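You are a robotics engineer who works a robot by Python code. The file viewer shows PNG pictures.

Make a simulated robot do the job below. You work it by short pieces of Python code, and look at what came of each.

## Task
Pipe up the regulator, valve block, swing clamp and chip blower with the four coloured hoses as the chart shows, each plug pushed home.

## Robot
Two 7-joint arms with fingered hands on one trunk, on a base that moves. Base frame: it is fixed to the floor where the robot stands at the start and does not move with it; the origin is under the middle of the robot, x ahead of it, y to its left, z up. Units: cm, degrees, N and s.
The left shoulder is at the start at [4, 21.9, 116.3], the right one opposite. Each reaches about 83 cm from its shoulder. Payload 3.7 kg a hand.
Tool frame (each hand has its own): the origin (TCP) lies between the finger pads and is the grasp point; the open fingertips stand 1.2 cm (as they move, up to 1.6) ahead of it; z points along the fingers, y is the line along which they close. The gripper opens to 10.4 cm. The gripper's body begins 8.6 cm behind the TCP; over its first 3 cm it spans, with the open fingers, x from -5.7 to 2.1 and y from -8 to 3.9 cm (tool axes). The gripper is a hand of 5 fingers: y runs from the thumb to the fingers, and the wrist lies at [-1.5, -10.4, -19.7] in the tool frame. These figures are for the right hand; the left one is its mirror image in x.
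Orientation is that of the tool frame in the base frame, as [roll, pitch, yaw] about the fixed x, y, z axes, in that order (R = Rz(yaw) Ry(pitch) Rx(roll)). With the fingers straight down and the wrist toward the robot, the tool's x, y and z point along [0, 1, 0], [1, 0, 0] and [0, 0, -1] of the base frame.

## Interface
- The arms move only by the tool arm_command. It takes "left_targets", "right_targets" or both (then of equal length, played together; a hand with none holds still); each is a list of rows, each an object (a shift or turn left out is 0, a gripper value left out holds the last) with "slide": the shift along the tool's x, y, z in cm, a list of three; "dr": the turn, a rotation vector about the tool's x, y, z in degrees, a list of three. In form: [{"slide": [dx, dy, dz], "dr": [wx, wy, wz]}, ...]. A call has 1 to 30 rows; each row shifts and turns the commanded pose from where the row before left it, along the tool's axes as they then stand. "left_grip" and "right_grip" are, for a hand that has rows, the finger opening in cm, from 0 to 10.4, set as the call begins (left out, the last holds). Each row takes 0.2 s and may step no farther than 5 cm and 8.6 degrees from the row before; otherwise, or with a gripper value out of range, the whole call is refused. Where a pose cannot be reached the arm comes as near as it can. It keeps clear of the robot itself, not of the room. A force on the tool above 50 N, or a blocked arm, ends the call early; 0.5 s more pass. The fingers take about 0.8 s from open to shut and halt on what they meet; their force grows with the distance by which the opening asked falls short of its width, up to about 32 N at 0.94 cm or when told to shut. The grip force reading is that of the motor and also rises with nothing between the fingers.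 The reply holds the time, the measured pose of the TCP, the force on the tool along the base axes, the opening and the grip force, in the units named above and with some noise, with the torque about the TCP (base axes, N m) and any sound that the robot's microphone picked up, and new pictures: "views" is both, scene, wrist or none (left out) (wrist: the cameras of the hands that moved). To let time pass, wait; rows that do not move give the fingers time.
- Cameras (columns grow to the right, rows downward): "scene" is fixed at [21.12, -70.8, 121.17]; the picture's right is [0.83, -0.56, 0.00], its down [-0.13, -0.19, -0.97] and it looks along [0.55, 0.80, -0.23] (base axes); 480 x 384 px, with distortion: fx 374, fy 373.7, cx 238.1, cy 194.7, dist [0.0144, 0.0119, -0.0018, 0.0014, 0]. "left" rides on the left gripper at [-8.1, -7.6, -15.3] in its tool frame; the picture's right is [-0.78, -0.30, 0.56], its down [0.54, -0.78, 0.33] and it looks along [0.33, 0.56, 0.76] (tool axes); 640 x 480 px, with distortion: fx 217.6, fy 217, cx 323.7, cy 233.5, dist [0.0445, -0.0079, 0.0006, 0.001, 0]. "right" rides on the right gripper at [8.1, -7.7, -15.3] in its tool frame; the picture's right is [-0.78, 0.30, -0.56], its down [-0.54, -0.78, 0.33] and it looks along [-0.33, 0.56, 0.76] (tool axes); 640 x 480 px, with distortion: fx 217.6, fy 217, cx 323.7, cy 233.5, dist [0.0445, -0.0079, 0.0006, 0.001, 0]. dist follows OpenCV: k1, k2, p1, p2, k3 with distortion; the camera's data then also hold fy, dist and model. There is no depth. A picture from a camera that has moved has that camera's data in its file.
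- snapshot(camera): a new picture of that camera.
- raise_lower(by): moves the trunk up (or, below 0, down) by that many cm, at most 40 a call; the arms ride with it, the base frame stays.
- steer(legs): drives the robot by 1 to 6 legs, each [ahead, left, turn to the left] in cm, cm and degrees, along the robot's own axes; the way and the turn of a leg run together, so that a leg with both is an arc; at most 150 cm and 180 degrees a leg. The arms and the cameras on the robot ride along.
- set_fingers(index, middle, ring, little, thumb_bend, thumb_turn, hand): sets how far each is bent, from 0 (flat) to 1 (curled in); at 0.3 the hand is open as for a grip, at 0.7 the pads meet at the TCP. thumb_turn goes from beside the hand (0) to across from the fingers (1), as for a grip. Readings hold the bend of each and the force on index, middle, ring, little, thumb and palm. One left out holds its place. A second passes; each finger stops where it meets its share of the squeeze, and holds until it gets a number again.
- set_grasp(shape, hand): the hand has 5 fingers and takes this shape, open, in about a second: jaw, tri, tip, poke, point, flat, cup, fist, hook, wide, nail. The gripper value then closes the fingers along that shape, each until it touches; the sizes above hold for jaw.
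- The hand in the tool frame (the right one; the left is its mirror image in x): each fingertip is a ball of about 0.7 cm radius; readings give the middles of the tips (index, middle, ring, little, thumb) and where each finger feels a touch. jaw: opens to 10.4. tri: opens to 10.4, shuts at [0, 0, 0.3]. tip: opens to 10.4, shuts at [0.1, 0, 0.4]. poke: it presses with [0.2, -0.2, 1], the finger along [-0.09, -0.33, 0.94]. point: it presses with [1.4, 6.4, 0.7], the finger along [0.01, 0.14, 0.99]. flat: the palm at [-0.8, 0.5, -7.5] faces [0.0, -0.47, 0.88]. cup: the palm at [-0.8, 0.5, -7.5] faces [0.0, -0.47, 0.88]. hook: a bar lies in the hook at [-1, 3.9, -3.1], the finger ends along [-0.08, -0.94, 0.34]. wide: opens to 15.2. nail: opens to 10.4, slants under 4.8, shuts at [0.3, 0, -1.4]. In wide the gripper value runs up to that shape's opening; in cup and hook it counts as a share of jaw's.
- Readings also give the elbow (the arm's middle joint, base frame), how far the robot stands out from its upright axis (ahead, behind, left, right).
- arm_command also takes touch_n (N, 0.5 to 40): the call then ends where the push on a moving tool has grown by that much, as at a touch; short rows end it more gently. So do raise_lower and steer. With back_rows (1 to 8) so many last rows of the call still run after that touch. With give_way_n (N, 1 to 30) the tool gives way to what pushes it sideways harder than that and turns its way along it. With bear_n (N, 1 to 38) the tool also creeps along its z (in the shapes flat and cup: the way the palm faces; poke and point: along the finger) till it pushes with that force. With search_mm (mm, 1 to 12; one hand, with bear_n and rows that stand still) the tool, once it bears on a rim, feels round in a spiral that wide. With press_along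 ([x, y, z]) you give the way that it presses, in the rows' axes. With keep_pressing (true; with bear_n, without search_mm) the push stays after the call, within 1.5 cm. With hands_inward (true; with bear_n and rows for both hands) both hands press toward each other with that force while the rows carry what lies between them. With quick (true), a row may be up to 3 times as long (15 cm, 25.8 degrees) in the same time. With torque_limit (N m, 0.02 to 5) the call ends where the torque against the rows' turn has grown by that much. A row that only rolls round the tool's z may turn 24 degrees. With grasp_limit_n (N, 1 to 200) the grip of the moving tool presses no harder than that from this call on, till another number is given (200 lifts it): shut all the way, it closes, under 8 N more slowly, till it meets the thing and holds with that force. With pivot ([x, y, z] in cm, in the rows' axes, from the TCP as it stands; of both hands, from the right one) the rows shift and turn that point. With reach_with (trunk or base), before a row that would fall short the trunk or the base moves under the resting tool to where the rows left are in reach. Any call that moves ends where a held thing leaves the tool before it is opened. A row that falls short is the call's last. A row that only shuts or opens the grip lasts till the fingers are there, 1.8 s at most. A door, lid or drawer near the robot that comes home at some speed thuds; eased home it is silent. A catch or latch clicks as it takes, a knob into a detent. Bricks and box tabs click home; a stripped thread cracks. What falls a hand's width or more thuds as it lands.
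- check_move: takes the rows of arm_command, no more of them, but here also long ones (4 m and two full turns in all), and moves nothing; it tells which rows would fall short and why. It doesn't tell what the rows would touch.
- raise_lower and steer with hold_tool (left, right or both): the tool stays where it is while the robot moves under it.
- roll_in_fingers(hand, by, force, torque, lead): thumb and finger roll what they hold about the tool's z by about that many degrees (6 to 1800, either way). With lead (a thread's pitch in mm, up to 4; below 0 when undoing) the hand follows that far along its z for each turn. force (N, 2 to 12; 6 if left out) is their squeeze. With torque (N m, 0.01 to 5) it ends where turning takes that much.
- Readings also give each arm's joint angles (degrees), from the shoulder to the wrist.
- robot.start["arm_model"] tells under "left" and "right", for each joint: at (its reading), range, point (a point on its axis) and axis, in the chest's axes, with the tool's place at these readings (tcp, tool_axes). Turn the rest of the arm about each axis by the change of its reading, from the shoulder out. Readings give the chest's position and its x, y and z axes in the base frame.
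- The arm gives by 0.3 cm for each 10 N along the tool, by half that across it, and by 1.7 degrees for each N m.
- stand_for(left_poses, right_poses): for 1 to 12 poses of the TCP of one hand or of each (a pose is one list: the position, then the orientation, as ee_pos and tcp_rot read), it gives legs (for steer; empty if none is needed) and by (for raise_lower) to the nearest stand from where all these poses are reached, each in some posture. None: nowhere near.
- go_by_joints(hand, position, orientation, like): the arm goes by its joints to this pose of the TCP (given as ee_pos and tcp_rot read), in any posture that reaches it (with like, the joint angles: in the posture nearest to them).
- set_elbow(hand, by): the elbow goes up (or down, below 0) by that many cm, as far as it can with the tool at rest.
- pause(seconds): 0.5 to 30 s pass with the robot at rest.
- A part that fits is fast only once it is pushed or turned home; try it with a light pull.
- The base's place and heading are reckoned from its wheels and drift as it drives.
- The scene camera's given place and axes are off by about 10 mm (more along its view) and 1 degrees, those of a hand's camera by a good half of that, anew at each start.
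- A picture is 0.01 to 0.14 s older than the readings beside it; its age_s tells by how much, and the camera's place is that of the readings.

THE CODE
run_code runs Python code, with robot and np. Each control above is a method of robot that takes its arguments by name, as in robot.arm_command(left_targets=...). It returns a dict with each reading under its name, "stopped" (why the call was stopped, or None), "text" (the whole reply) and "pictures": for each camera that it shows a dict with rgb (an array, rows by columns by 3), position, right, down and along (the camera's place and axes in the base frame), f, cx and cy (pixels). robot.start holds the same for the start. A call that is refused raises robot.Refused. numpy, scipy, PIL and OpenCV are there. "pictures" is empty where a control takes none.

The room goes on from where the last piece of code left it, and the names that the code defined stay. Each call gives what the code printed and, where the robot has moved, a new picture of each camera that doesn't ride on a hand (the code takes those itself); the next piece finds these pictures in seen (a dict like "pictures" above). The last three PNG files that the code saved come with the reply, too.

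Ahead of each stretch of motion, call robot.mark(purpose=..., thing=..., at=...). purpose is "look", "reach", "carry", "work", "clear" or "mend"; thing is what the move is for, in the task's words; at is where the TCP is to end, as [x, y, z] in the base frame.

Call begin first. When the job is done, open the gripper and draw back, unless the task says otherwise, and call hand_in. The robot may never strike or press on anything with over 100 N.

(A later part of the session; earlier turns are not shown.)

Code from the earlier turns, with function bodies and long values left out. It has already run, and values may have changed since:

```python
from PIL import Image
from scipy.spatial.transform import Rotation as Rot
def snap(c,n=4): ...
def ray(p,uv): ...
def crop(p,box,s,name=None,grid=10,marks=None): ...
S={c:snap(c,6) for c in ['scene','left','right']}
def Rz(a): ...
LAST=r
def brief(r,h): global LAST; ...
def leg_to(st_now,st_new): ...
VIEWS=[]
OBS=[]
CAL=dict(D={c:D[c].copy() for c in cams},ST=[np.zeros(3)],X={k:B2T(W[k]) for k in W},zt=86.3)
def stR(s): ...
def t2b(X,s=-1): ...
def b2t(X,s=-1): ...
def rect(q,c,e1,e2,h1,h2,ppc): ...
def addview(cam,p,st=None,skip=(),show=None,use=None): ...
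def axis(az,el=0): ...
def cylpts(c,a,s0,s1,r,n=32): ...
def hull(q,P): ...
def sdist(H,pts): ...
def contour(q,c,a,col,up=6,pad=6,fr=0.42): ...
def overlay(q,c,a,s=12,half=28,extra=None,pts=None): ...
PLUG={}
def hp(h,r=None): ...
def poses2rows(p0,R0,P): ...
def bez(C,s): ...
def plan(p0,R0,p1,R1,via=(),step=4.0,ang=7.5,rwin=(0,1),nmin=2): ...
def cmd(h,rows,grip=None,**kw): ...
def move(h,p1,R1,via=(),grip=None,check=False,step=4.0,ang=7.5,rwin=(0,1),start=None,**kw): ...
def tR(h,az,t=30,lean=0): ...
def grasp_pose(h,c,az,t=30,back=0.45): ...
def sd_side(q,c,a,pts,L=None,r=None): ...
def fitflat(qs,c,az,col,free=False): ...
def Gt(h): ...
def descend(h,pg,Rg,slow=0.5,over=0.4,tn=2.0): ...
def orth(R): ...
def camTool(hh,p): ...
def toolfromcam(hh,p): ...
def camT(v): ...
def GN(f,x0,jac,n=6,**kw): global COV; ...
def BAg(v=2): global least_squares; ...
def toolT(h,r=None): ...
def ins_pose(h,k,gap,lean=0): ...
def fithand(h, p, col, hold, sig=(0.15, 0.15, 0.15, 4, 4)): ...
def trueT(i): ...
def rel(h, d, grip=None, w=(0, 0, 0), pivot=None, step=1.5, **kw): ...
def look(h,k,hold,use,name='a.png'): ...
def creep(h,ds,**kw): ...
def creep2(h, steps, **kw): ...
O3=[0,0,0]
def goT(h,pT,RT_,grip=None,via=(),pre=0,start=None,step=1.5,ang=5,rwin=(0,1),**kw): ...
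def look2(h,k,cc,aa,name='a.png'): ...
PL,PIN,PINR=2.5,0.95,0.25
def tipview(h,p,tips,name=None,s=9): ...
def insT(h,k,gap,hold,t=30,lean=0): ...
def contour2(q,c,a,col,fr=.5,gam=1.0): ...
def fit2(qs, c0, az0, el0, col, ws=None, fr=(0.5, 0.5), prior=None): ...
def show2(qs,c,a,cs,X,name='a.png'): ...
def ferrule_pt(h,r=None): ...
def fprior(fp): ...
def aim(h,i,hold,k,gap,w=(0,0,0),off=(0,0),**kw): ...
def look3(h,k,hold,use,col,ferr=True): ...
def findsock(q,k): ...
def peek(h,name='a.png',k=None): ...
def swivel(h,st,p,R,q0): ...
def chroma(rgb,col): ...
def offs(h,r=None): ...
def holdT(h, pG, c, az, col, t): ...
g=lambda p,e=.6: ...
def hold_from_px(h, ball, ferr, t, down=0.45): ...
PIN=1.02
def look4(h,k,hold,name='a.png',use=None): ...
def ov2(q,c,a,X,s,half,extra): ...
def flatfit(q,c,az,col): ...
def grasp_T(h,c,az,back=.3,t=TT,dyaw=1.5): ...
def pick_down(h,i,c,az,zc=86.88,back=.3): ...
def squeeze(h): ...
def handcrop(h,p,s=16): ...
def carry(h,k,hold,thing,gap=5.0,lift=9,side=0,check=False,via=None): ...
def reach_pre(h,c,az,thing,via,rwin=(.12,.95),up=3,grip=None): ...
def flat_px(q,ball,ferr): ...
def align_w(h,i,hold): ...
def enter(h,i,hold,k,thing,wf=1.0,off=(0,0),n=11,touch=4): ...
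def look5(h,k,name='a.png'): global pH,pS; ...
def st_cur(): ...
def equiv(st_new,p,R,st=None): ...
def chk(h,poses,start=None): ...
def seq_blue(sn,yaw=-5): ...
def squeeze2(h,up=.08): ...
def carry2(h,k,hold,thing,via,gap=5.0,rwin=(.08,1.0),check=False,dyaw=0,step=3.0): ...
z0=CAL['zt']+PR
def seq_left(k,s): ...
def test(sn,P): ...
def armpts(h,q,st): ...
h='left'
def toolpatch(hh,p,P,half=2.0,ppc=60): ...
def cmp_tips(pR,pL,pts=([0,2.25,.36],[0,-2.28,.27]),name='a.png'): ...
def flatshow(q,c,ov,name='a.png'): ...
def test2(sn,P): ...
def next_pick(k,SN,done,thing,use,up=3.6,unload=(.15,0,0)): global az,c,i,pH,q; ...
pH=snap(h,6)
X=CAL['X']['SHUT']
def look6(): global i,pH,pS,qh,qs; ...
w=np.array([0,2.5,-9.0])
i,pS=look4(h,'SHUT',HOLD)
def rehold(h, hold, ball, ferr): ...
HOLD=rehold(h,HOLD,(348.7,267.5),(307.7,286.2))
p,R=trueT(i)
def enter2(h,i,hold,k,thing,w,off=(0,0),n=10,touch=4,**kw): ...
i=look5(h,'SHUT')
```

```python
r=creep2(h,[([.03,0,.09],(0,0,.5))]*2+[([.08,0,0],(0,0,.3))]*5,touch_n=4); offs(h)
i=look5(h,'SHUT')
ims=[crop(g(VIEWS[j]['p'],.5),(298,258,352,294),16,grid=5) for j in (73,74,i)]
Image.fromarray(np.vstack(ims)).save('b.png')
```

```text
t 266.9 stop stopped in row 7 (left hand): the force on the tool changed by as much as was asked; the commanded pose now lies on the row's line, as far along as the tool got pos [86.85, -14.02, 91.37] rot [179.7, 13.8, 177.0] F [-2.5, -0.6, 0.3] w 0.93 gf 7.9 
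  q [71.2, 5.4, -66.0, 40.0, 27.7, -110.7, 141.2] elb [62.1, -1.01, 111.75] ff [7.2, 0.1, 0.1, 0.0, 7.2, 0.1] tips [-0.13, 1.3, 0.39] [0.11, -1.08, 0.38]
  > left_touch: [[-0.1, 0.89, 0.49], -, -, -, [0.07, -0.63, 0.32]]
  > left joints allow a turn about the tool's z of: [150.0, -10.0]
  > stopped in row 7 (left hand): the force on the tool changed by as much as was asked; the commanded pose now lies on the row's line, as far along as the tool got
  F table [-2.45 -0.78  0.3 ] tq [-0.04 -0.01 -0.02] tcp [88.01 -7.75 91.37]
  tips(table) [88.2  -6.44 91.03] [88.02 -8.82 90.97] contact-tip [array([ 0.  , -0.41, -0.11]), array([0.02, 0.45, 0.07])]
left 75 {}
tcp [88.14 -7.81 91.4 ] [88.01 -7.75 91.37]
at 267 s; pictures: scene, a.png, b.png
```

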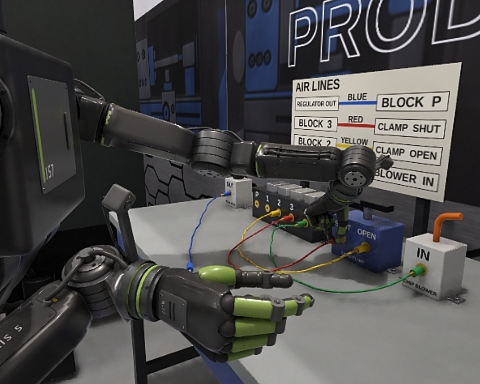

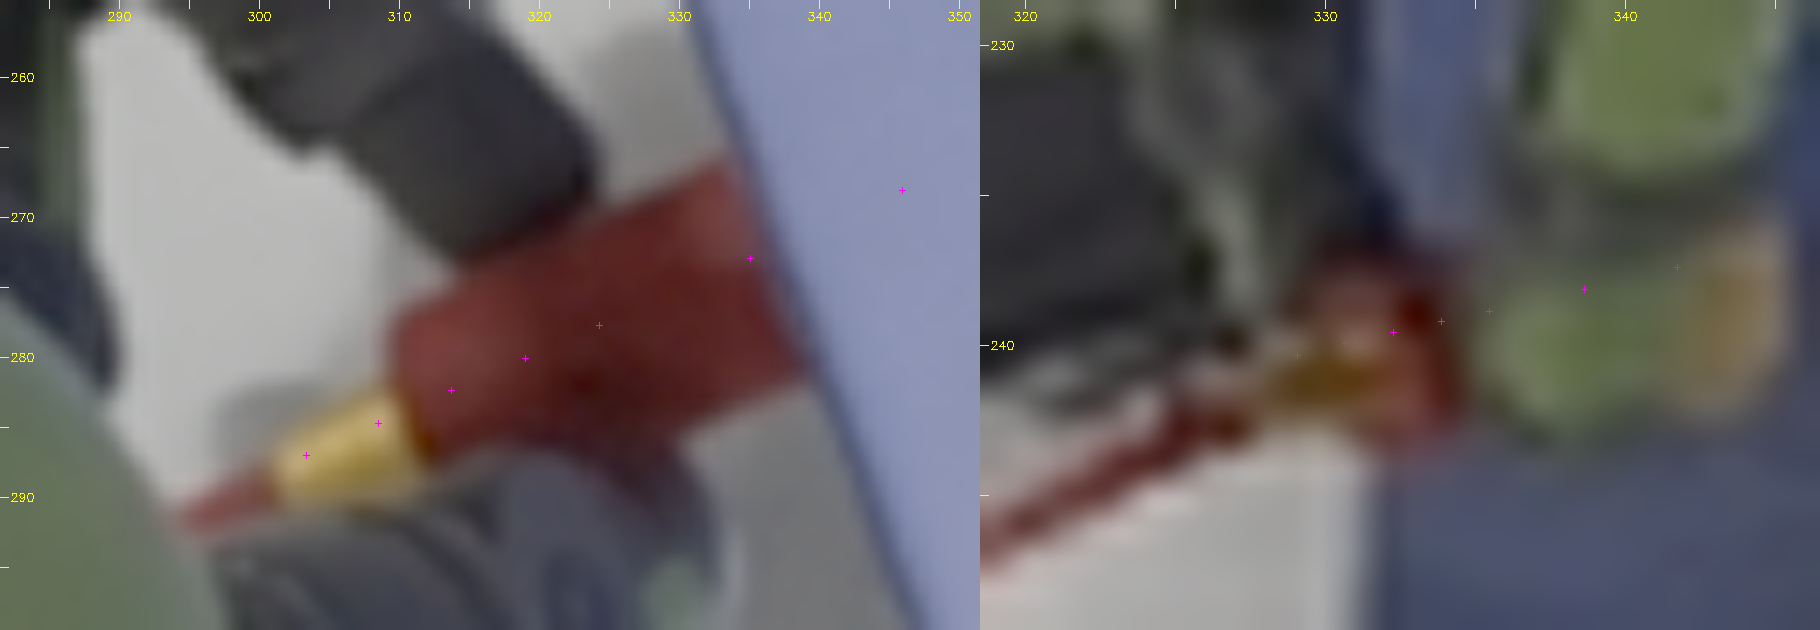

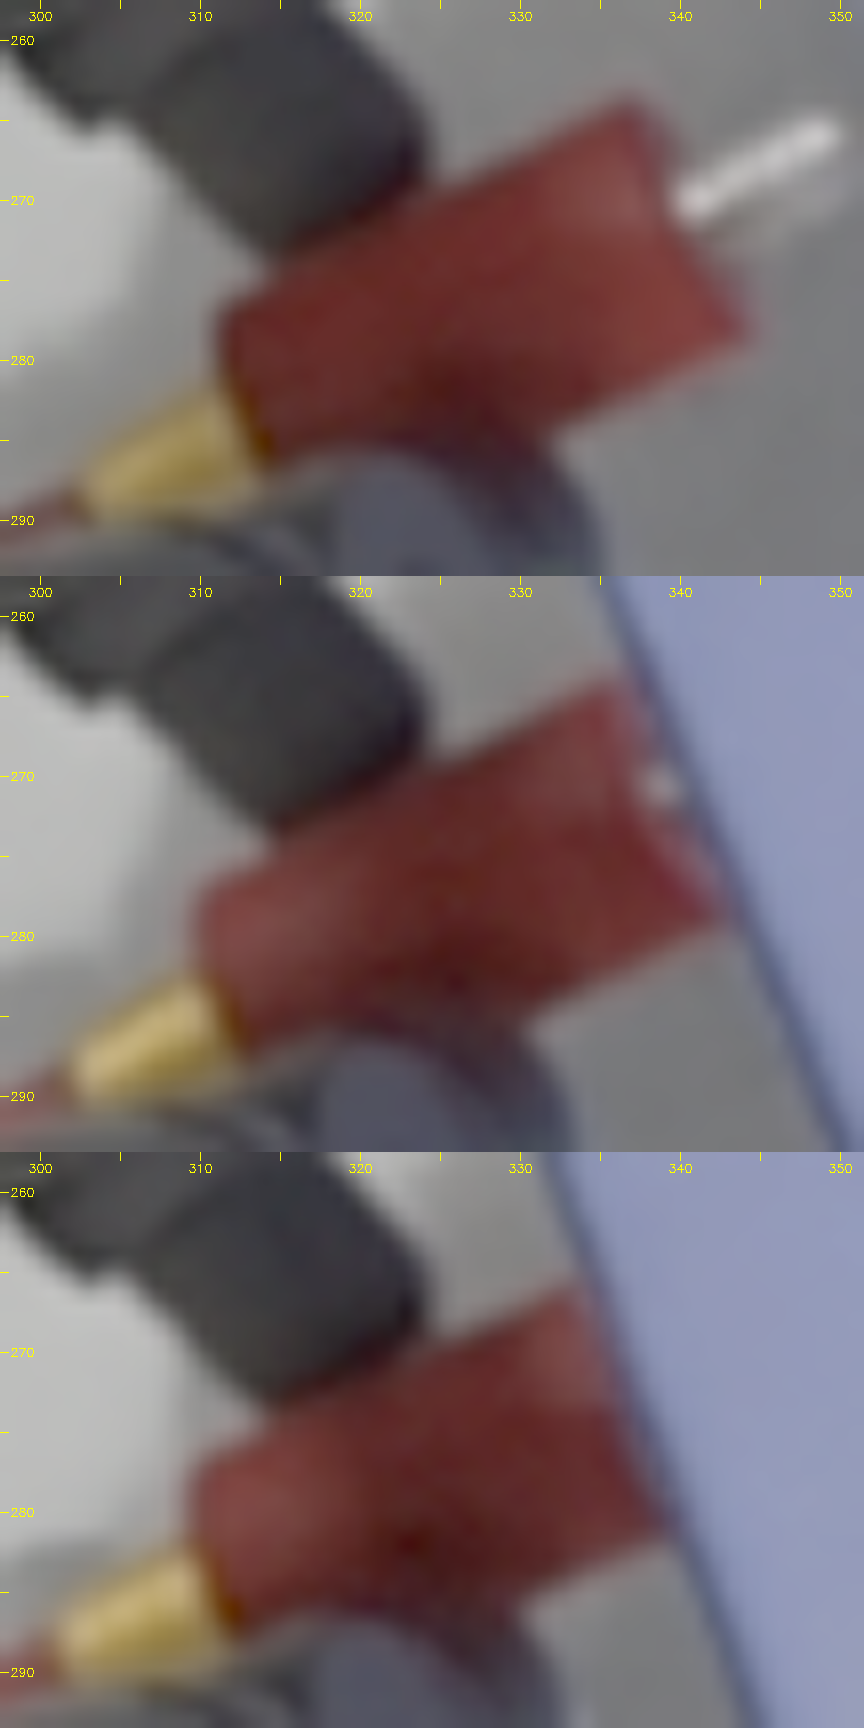

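```python
r=creep2(h,[([.06,0,.03],(0,0,.2))]*2+[([.12,0,0],(0,0,.45))]*5,touch_n=20,grasp_limit_n=18); offs(h)
i=look5(h,'SHUT')
```

```text
t 268.7 stop None pos [87.24, -13.92, 91.59] rot [179.6, 13.0, 179.8] F [-12.2, 2.8, 0.8] w 0.8 gf 18.2 
  q [73.2, 1.5, -65.5, 30.3, 27.6, -108.1, 140.0] elb [61.51, -3.1, 112.94] ff [16.4, 0.1, 0.0, 0.0, 16.1, 0.0] tips [-0.13, 1.3, 0.39] [0.15, -0.98, 0.36]
  > left_touch: [[-0.04, 0.97, 0.46], -, -, -, [0.18, -0.51, 0.5]]
  > left joints allow a turn about the tool's z of: [150.0, 0.0]
  F table [-12.37   1.91   0.8 ] tq [0.04 0.05 0.06] tcp [88.39 -7.62 91.59]
  tips(table) [88.52 -6.3  91.25] [88.4 -8.6 91.2] contact-tip [array([-0.05, -0.33, -0.09]), array([-0.03,  0.47, -0.14])]
left 76 {}
tcp [88.55 -7.77 91.45] [88.39 -7.62 91.59]
at 269 s; pictures: scene, a.png
```

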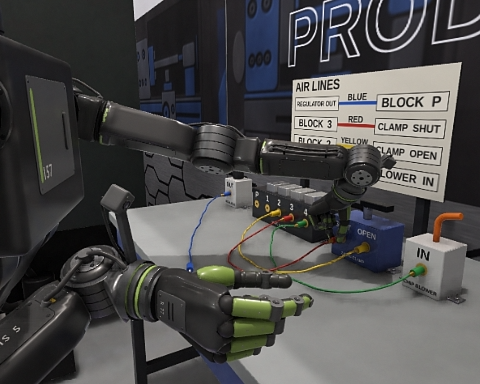

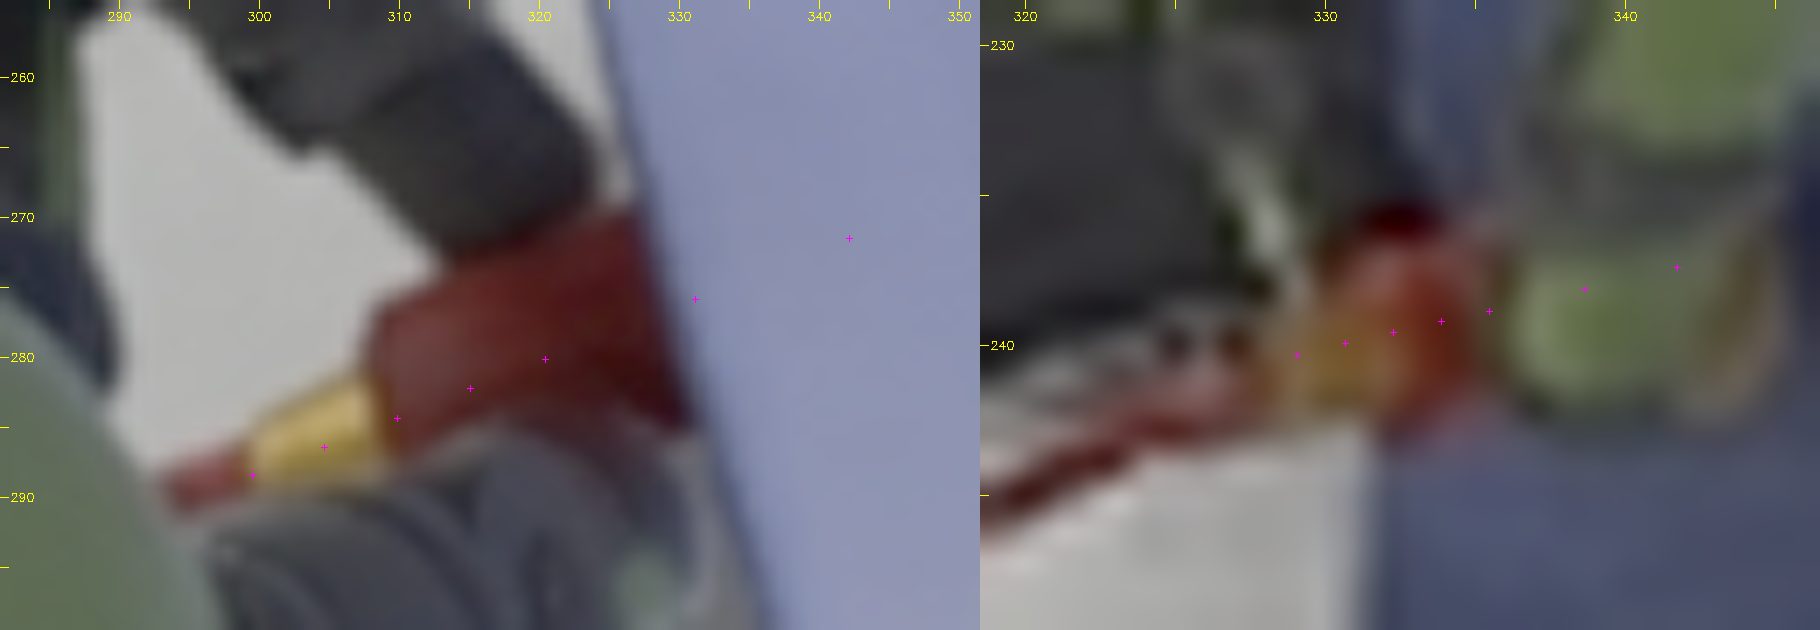

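```python
r=creep2(h,[([.12,-.012,-.01],(0,0,.2))]*5,touch_n=12); offs(h)
i=look5(h,'SHUT')
```

```text
t 270.1 stop None pos [87.75, -14.07, 91.41] rot [179.3, 13.2, -179.0] F [-15.0, 2.9, 3.1] w 0.8 gf 17.9 
  q [75.3, -2.8, -65.5, 20.2, 27.1, -104.3, 138.5] elb [60.99, -5.17, 114.07] ff [17.7, 0.1, 0.0, 0.0, 16.4, 0.1] tips [-0.13, 1.3, 0.39] [0.15, -0.98, 0.36]
  > left_touch: [[-0.03, 0.84, 0.4], -, -, -, [0.12, -0.52, 0.44]]
  > left joints allow a turn about the tool's z of: [150.0, 0.0]
  > heard: snap
  F table [-15.17   1.81   3.1 ] tq [0.07 0.09 0.04] tcp [88.91 -7.73 91.41]
  tips(table) [89.01 -6.41 91.08] [88.94 -8.71 91.01] contact-tip [array([-0.05, -0.47, -0.04]), array([ 0.  ,  0.46, -0.07])]
left 77 {}
tcp [88.96 -7.94 91.54] [88.91 -7.73 91.41]
at 270 s; pictures: scene, a.png
```

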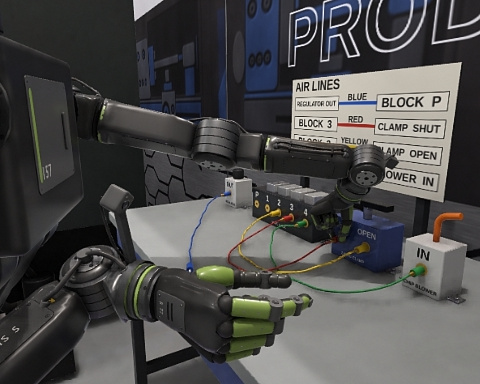

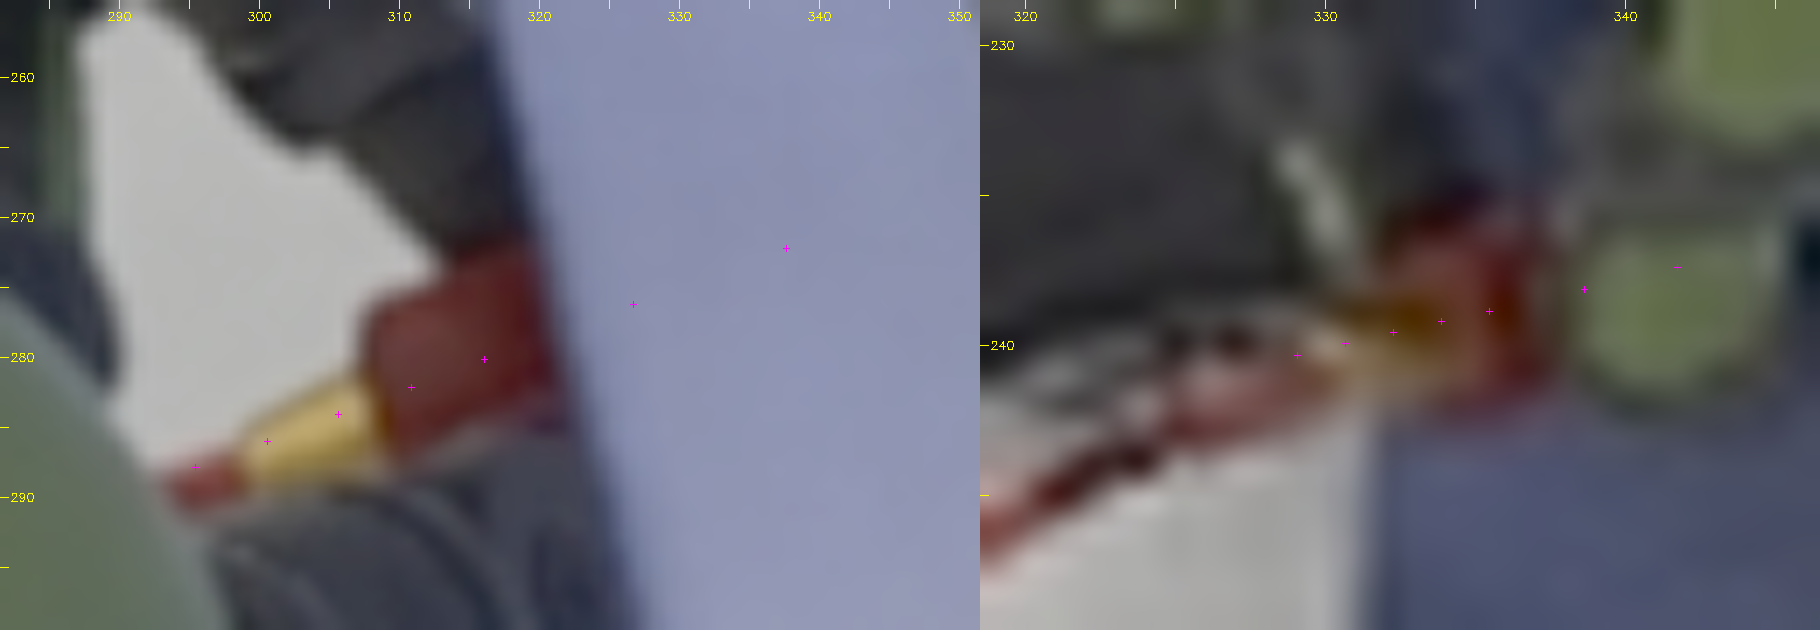

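```python
robot.mark(purpose='work',thing='light pull on the red plug in clamp SHUT',at=[float(v) for v in t2b(toolT(h)[0]-[.5,0,0])])
r=creep2(h,[([-.28,.02,0],(0,0,-1.2))]*3+[([-.14,.01,0],(0,0,-.8))]*4); offs(h)
i=look5(h,'SHUT')
qs=camT(dict(cam='scene',p=pS,st=0)); Image.fromarray(crop(g(qs,.8),(170,180,330,285),8,grid=10)).save('b.png')
Image.fromarray(g(pH)['rgb']).resize((1280,960)).save('c.png')
```

```text
t 272.0 stop None pos [87.37, -14.03, 91.5] rot [179.7, 14.2, 173.9] F [5.8, -2.4, 2.6] w 0.79 gf 17.6 
  q [70.8, 7.6, -67.9, 44.3, 28.7, -110.0, 140.5] elb [62.57, 0.14, 111.46] ff [15.3, 0.0, 0.0, 0.1, 17.8, 0.1] tips [-0.07, 1.11, 0.38] [-0.44, -1.22, 0.29]
  > left_touch: [[-0.12, 0.65, 0.37], -, -, -, [-0.41, -0.74, 0.44]]
  > left joints allow a turn about the tool's z of: [140.0, -20.0]
  F table [ 5.96 -1.98  2.6 ] tq [-0.01 -0.03 -0.08] tcp [88.53 -7.72 91.5 ]
  tips(table) [88.73 -6.61 91.15] [88.99 -8.95 91.32] contact-tip [array([ 0.03, -0.46,  0.02]), array([ 0.02,  0.48, -0.15])]
left 78 {}
tcp [88.27 -7.64 91.46] [88.53 -7.72 91.5 ]
at 272 s; pictures: scene, a.png, b.png, c.png
```

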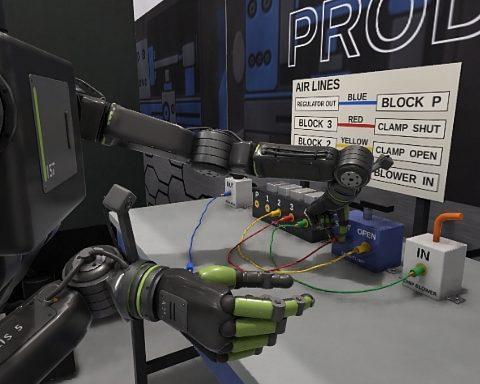

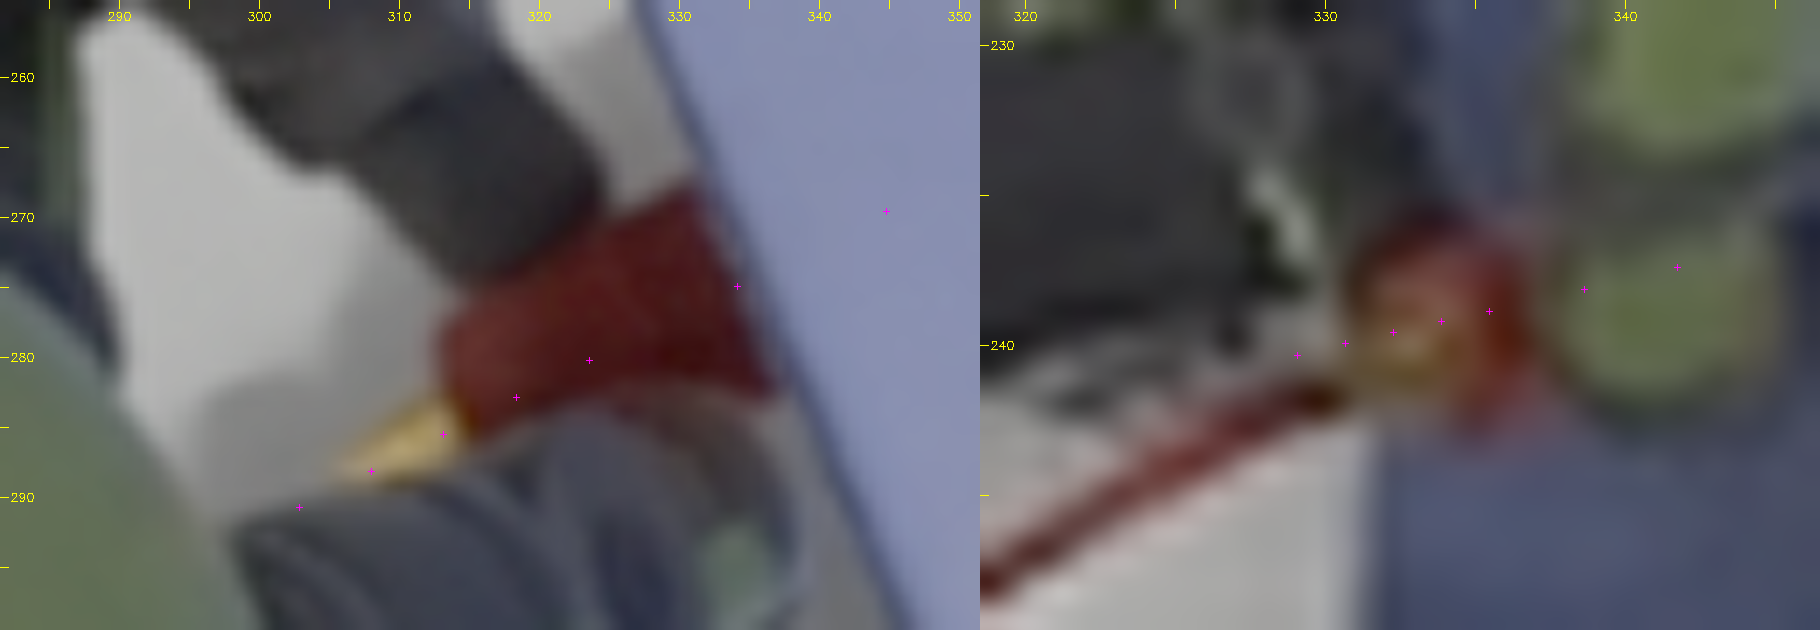

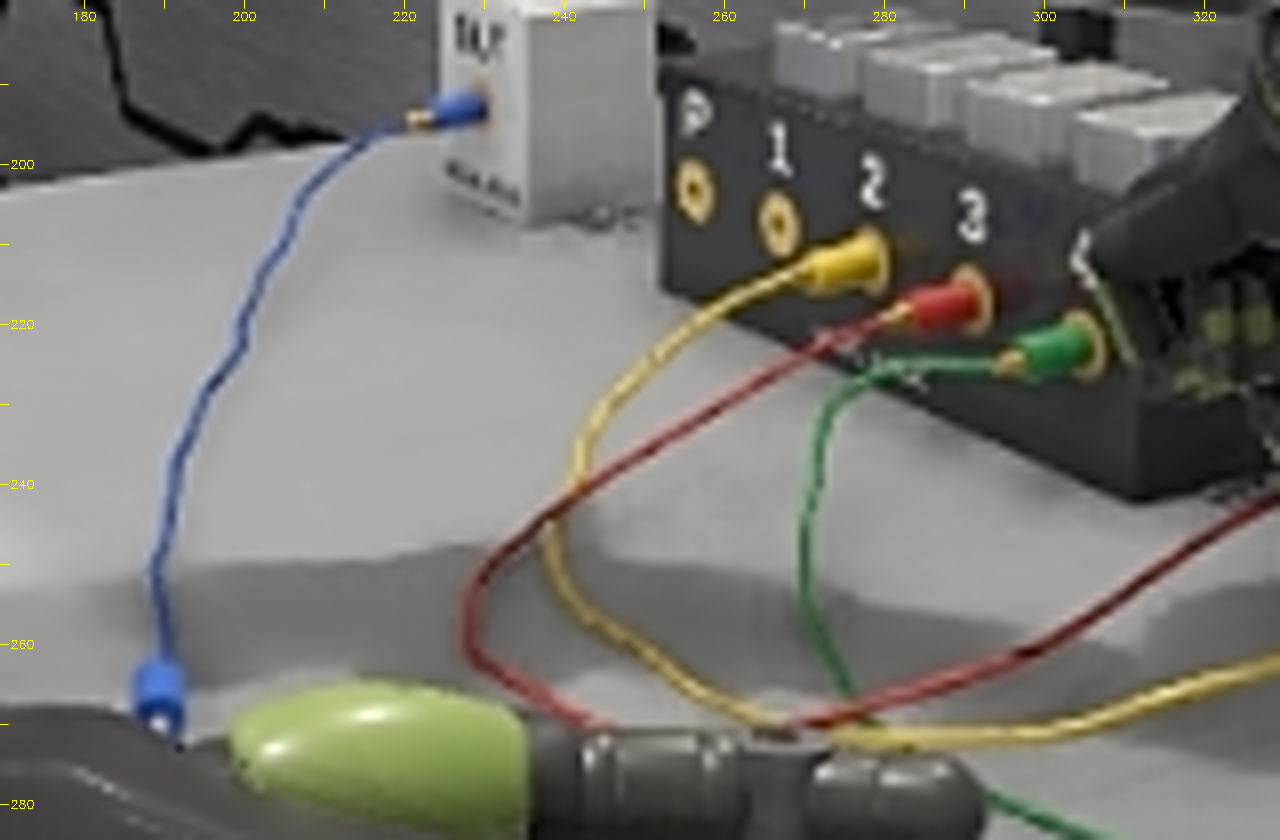

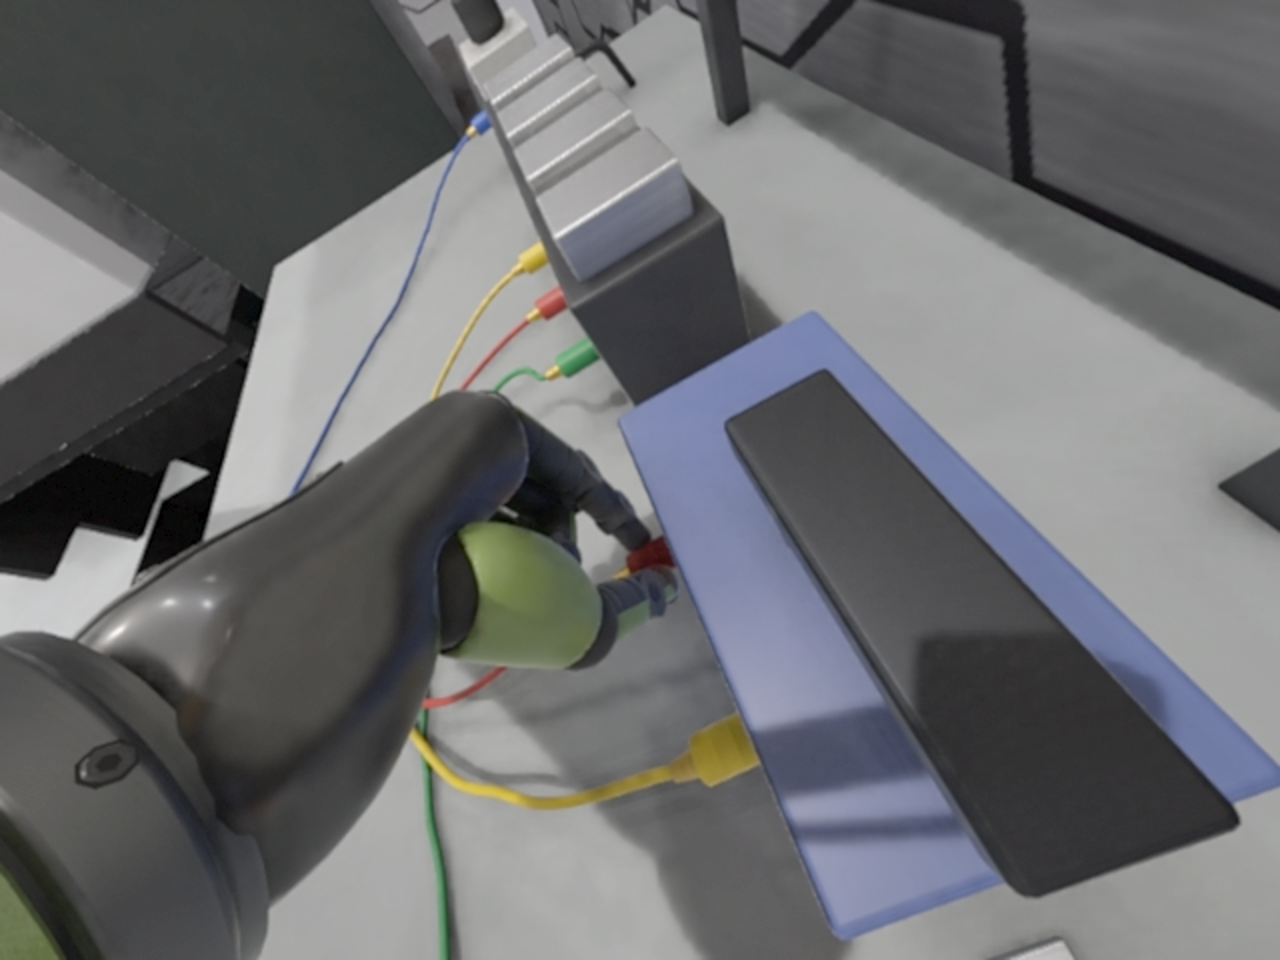

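```python
PLUG['bR']=(np.array([56.2,3.5,z0]),-112.5)
for sn in [(21,19,-20),(22,22,-20),(22,25,-20),(22.5,28,-20),(21,22,-23),(23,25,-20)]: print(sn,test2(sn,seq_left('bR','P')))
```

```text
(21, 19, -20) every row is in reach
(22, 22, -20) every row is in reach
(22, 25, -20) every row is in reach
(22.5, 28, -20) every row is in reach
(21, 22, -23) every row is in reach
(23, 25, -20) every row is in reach
at 272 s; pictures: scene
```

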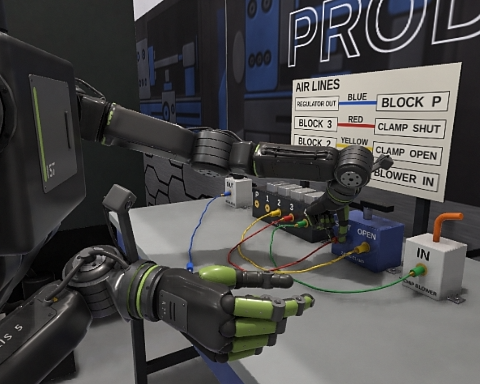

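```python
next_pick('bR',(22,22,-20.4),'red hose plug in clamp SHUT','blue hose, right plug',['P','1'],unload=(.2,0,0))
```

```text
[ 56.74 -24.28  90.8 ] every row is in reach
left fingertips at the last pose, as now bent (base frame): [[55.0, -28.9, 90.5], [55.3, -25.7, 96.0], [55.9, -24.0, 96.1], [56.4, -22.8, 96.1], [52.9, -28.1, 90.7]]
t 272.8 stop None pos [87.17, -13.86, 91.32] rot [179.6, 13.8, 174.0] F [-0.3, 0.2, -0.5] w 2.51 gf 0.0 
  q [70.9, 7.2, -67.9, 43.2, 28.8, -109.8, 140.1] elb [62.64, -0.16, 111.56] ff [0.0, 0.0, 0.0, 0.0, 0.0, 0.0] tips [0.01, 2.01, 0.42] [-0.26, -2.14, 0.29]
  > left joints allow a turn about the tool's z of: [140.0, -20.0]
  F table [-0.31  0.18 -0.5 ] tq [-0.02 -0.03 -0.03] tcp [88.32 -7.56 91.32]
t 277.2 stop None pos [54.36, -28.26, 90.77] rot [-180.0, 19.8, 62.0] F [0.3, 0.2, -0.4] w 3.11 gf 0.1 
  q [73.0, 23.4, -99.2, 122.7, 27.3, -75.8, 111.7] elb [64.51, 8.61, 111.73] ff [0.0, 0.1, 0.0, 0.0, 0.0, 0.1] tips [-0.02, 2.25, 0.39] [-0.05, -2.29, 0.29]
  > left joints allow a turn about the tool's z of: [300.0, -90.0]
t 279.6 stop None pos [56.44, 0.39, 90.71] rot [180.0, 20.1, 62.2] F [0.0, 0.3, -0.2] w 3.11 gf 0.1 
  q [72.9, 23.6, -99.2, 122.8, 27.1, -75.6, 111.8] elb [66.39, 37.39, 111.73] ff [0.1, 0.0, 0.1, 0.0, 0.1, 0.0] tips [-0.02, 2.25, 0.39] [-0.05, -2.29, 0.29]
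left 79 {'1': 1.23}
[-0.98  0.68  0.54] [57.02  4.5  90.69] [57.15  4.58 90.71] [ 22.83  22.28 -20.19]
at 280 s; pictures: scene, a.png, b.png
```

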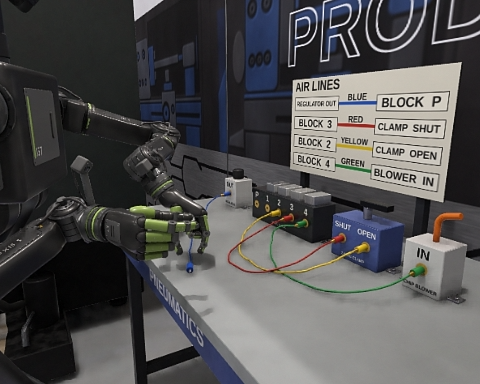

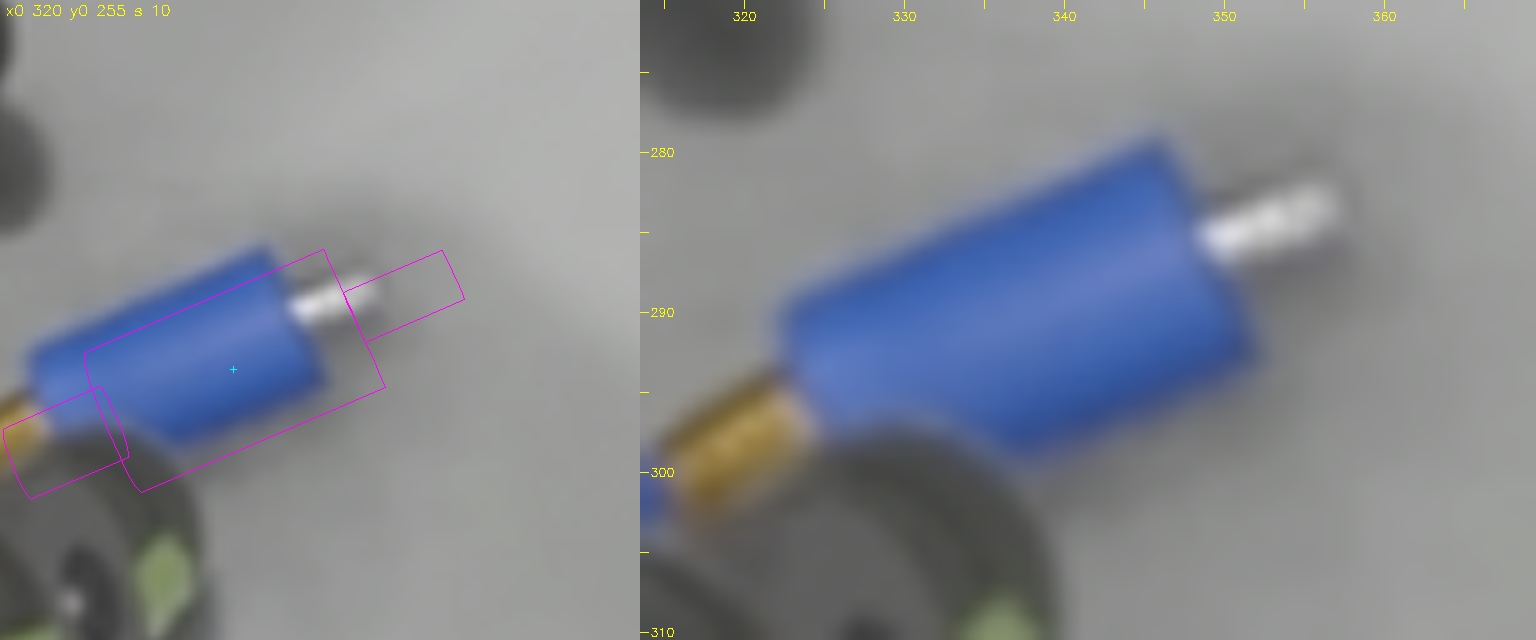

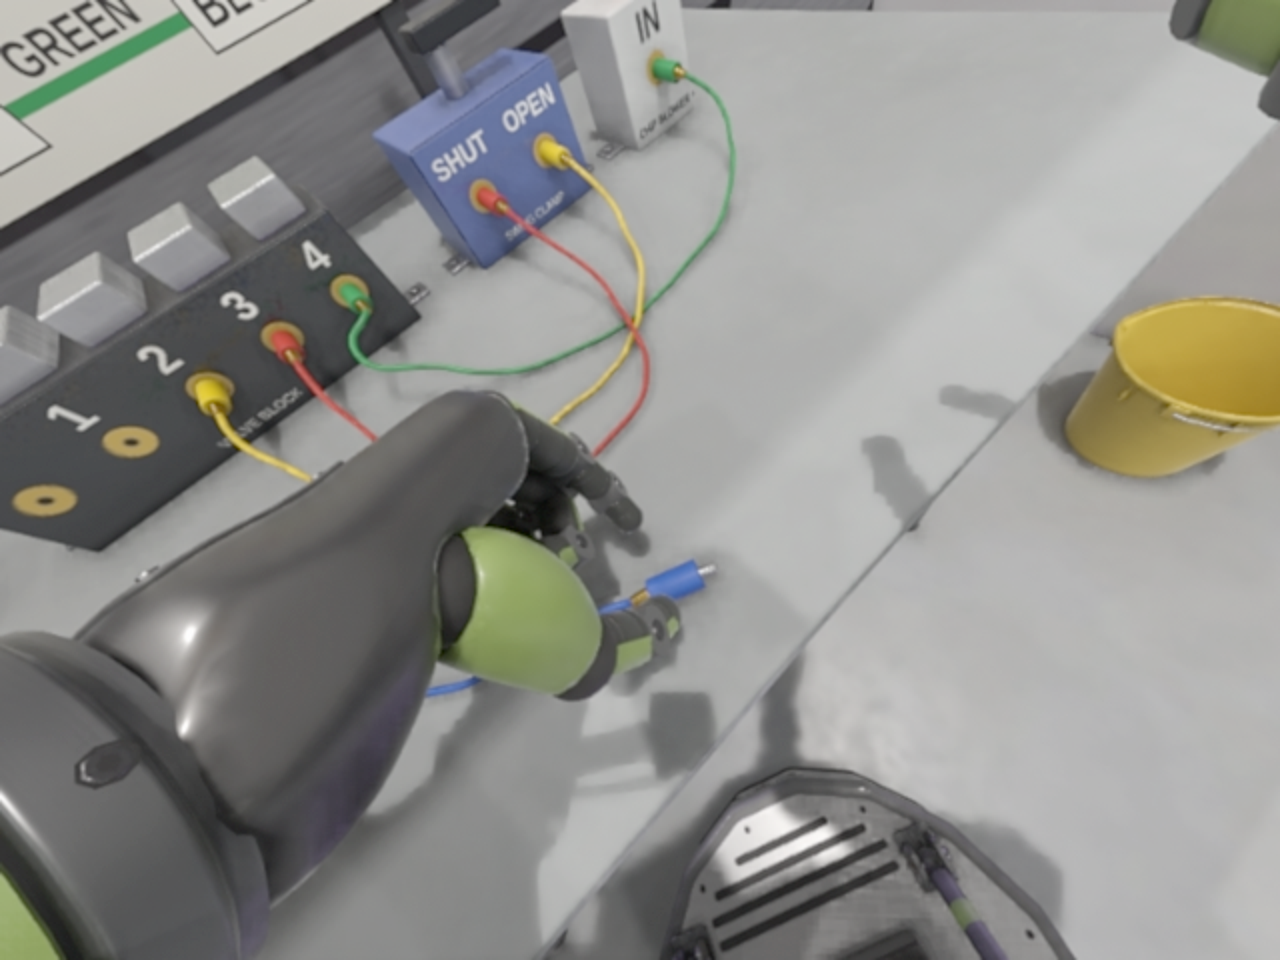

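```python
for k,uv,sg in [('P',(22.3,250.0),.5),('4',(174.2,146.2),1.),('3',(140.8,168.3),1.),('2',(104.5,194.0),1.)]: OBS.append((i,k,np.array(uv),sg))
BAg(1); q=camT(VIEWS[i]); print(trueT(i)[0],toolT(h)[0])
c,az=flat_px(q,(355.2,283.9),(319.6,298.9)); c1,az1,_=flatfit(q,c,az,'b'); print(c1,az1)
c=(c+c1)/2; az=(2*az+az1)/3
print(chk('left',[grasp_T(h,c,az)]+seq_left('bR','P')[2:]).split('\n')[0][:200])
r=pick_down(h,i,c,az,zc=86.88,back=.4)
pH=snap(h,6); Image.fromarray(handcrop(h,pH)).save('a.png')
```

```text
cost 35.6 {'scene': array([ 0.2 ,  0.13,  0.58, -0.04, -0.22, -0.12]), 'left': array([ 0.33, -0.45,  0.84,  0.37, -0.29, -0.3 ]), 'right': array([-0.26, -0.15,  0.03, -0.18,  0.38, -0.35])} ST [-0.56  0.82  0.71] zt 86.00 zs 90.83
  v 79 left [-0.01 -0.03 -0.05 -0.02  0.07 -0.03] 1(-0.0,0.0) P(-0.1,-0.1) 4(0.6,-0.9) 3(0.4,0.3) 2(0.3,-0.4)
[56.59  4.4  90.75] [56.71  4.48 90.71]
  px: L 3.73 [56.25  3.92 86.69] -113.36075178234142
   L,r [2.47 0.7 ]
[56.2   3.77 86.69] -112.99139348331168
every row is in reach
t 282.9 stop stopped in row 10 (left hand): the force on the tool changed by as much as was asked; the commanded pose now lies on the row's line, as far along as the tool got pos [56.53, 0.29, 87.41] rot [-179.8, 20.0, 61.2] F [-0.5, 0.7, 2.5] w 1.92 gf 0.0 
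  q [68.7, 23.5, -101.2, 119.4, 22.3, -72.1, 110.9] elb [65.89, 37.44, 109.65] ff [0.0, 0.0, 0.1, 0.0, 1.5, 0.0] tips [-0.09, 1.57, 0.4] [-0.01, -1.76, 0.28]
  > left_touch: [-, -, -, -, [0.56, -1.98, 1.19]]
  > left joints allow a turn about the tool's z of: [310.0, -90.0]
  > stopped in row 10 (left hand): the force on the tool changed by as much as was asked; the commanded pose now lies on the row's line, as far along as the tool got
  tips(table) [58.14  3.52 87.06] [55.17  5.03 87.16] contact-tip [None, array([-0.11,  0.3 , -1.05])]
at 283 s; pictures: scene, a.png
```

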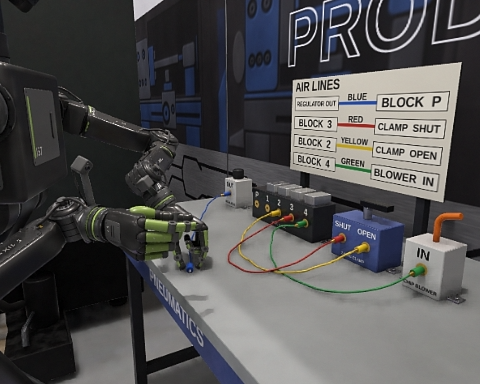

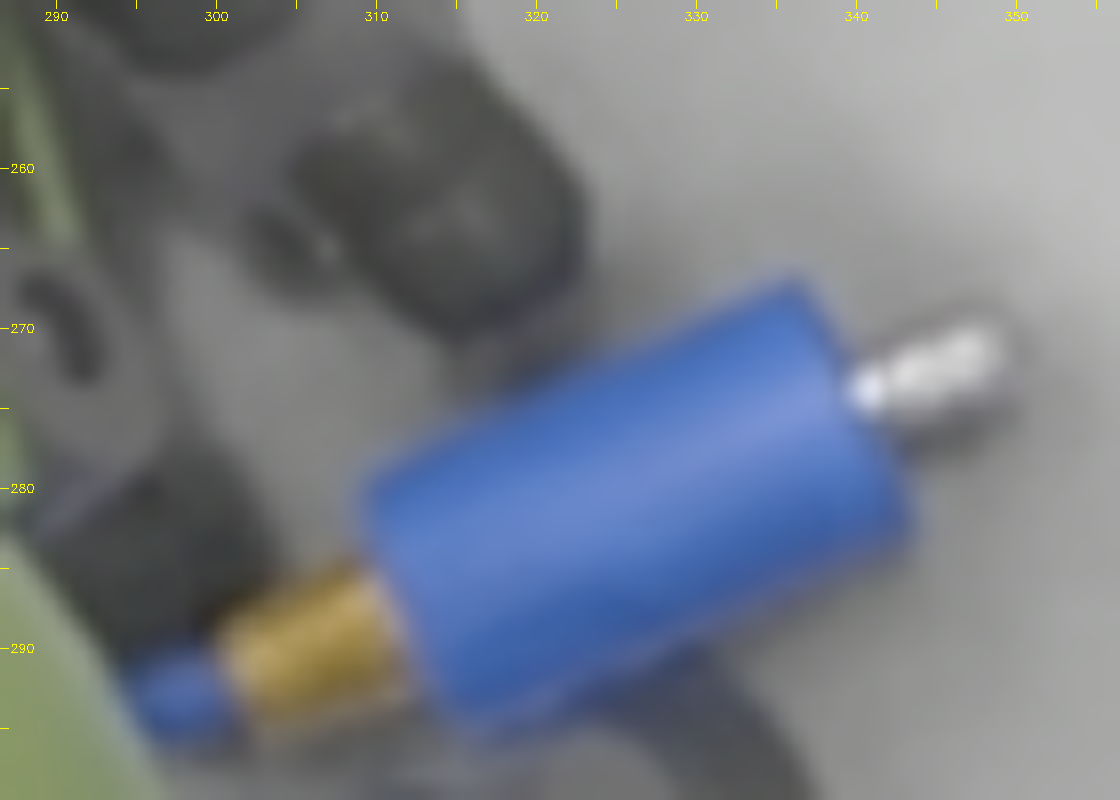

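```python
r=creep2(h,[([0,0,-.17],O3),(O3,O3)])
r=squeeze2(h,.08)
pH=snap(h,6); Image.fromarray(handcrop(h,pH)).save('a.png')
```

```text
t 283.8 stop None pos [56.41, 0.3, 87.11] rot [-179.9, 20.1, 61.2] F [-1.2, 0.8, 2.9] w 2.18 gf 6.8 
  q [68.3, 23.6, -101.4, 119.5, 21.8, -72.1, 111.0] elb [65.98, 37.61, 109.61] ff [2.5, 0.0, 0.0, 0.1, 5.7, 0.0] tips [-0.05, 1.22, 0.17] [-0.14, -1.42, 0.23]
  > left_touch: [[-0.19, 0.54, 0.27], -, -, -, [0.21, -1.22, 0.71]]
  > left joints allow a turn about the tool's z of: [310.0, -90.0]
  F table [-1.25  0.72  2.9 ] tq [0.02 0.08 0.  ] tcp [56.69  4.39 87.11]
t 285.1 stop None pos [56.45, 0.27, 87.15] rot [-179.8, 20.1, 61.3] F [-0.7, -0.1, 2.0] w 1.72 gf 8.1 
  q [68.4, 23.5, -101.3, 119.5, 21.9, -72.2, 111.0] elb [65.98, 37.61, 109.61] ff [5.9, 0.0, 0.0, 0.0, 6.8, 0.0] tips [-0.09, 1.12, 0.27] [-0.1, -1.3, 0.16]
  > left_mean force: [-0.62, 0.31, 1.43]
  > left_touch: [[-0.1, 0.68, 0.28], -, -, -, [-0.04, -0.8, 0.3]]
  > right_mean force: [0.12, -0.12, 0.26]
  > left joints allow a turn about the tool's z of: [310.0, -90.0]
  F table [-0.69 -0.15  2.  ] tq [0.   0.   0.03] tcp [56.73  4.36 87.15]
  tips(table) [57.67  3.73 86.92] [55.49  4.77 87.04] contact-tip [array([-0.4 ,  0.17, -0.  ]), array([ 0.46, -0.2 , -0.15])]
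at 285 s; pictures: scene, a.png
```

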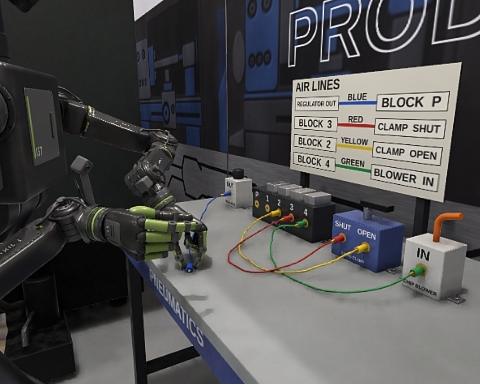

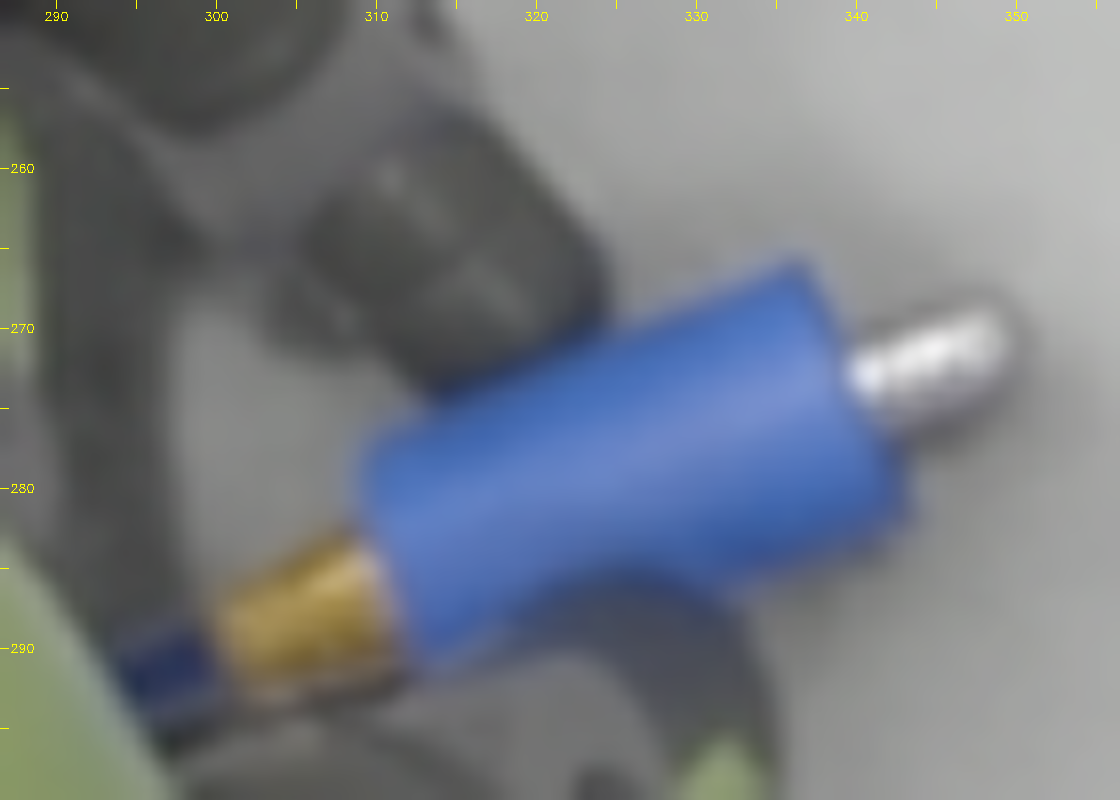

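```python
robot.mark(purpose='mend',thing='pinch the blue plug anew, the first pinch was weak',at=[float(v) for v in t2b(toolT(h)[0])])
r=creep2(h,[([0,0,.15],O3),([0,0,.35],O3),([0,0,.3],O3),(O3,O3),(O3,O3)],grip=3.0)
pH=snap(h,6); i,im=addview(h,pH,use=['1']); BAg(0); q=camT(VIEWS[i]); print(trueT(i)[0],toolT(h)[0])
c1,az1,ov=flatfit(q,c,az,'b'); print(c1,az1); flatshow(q,c1,ov)
```

```text
t 286.6 stop None pos [56.42, 0.37, 87.94] rot [-179.9, 20.1, 61.2] F [-0.6, -0.3, -0.7] w 2.95 gf 0.1 
  q [69.0, 23.7, -100.5, 120.5, 23.0, -73.1, 110.7] elb [65.84, 37.73, 110.29] ff [0.1, 0.0, 0.0, 0.0, 0.0, 0.0] tips [-0.02, 2.26, 0.42] [0.05, -2.35, 0.24]
  > left_mean force: [-0.05, 0.25, -0.02]
  > right_mean force: [0.06, -0.12, 0.24]
  > left joints allow a turn about the tool's z of: [300.0, -90.0]
  F table [-0.58 -0.34 -0.7 ] tq [-0.02  0.02 -0.01] tcp [56.69  4.46 87.94]
left 80 {'1': 1.22}
[56.37  4.41 88.  ] [56.61  4.45 87.94]
   L,r [2.5  0.72]
[56.28  3.94 86.7 ] -114.65549734337831
at 287 s; pictures: scene, a.png
```

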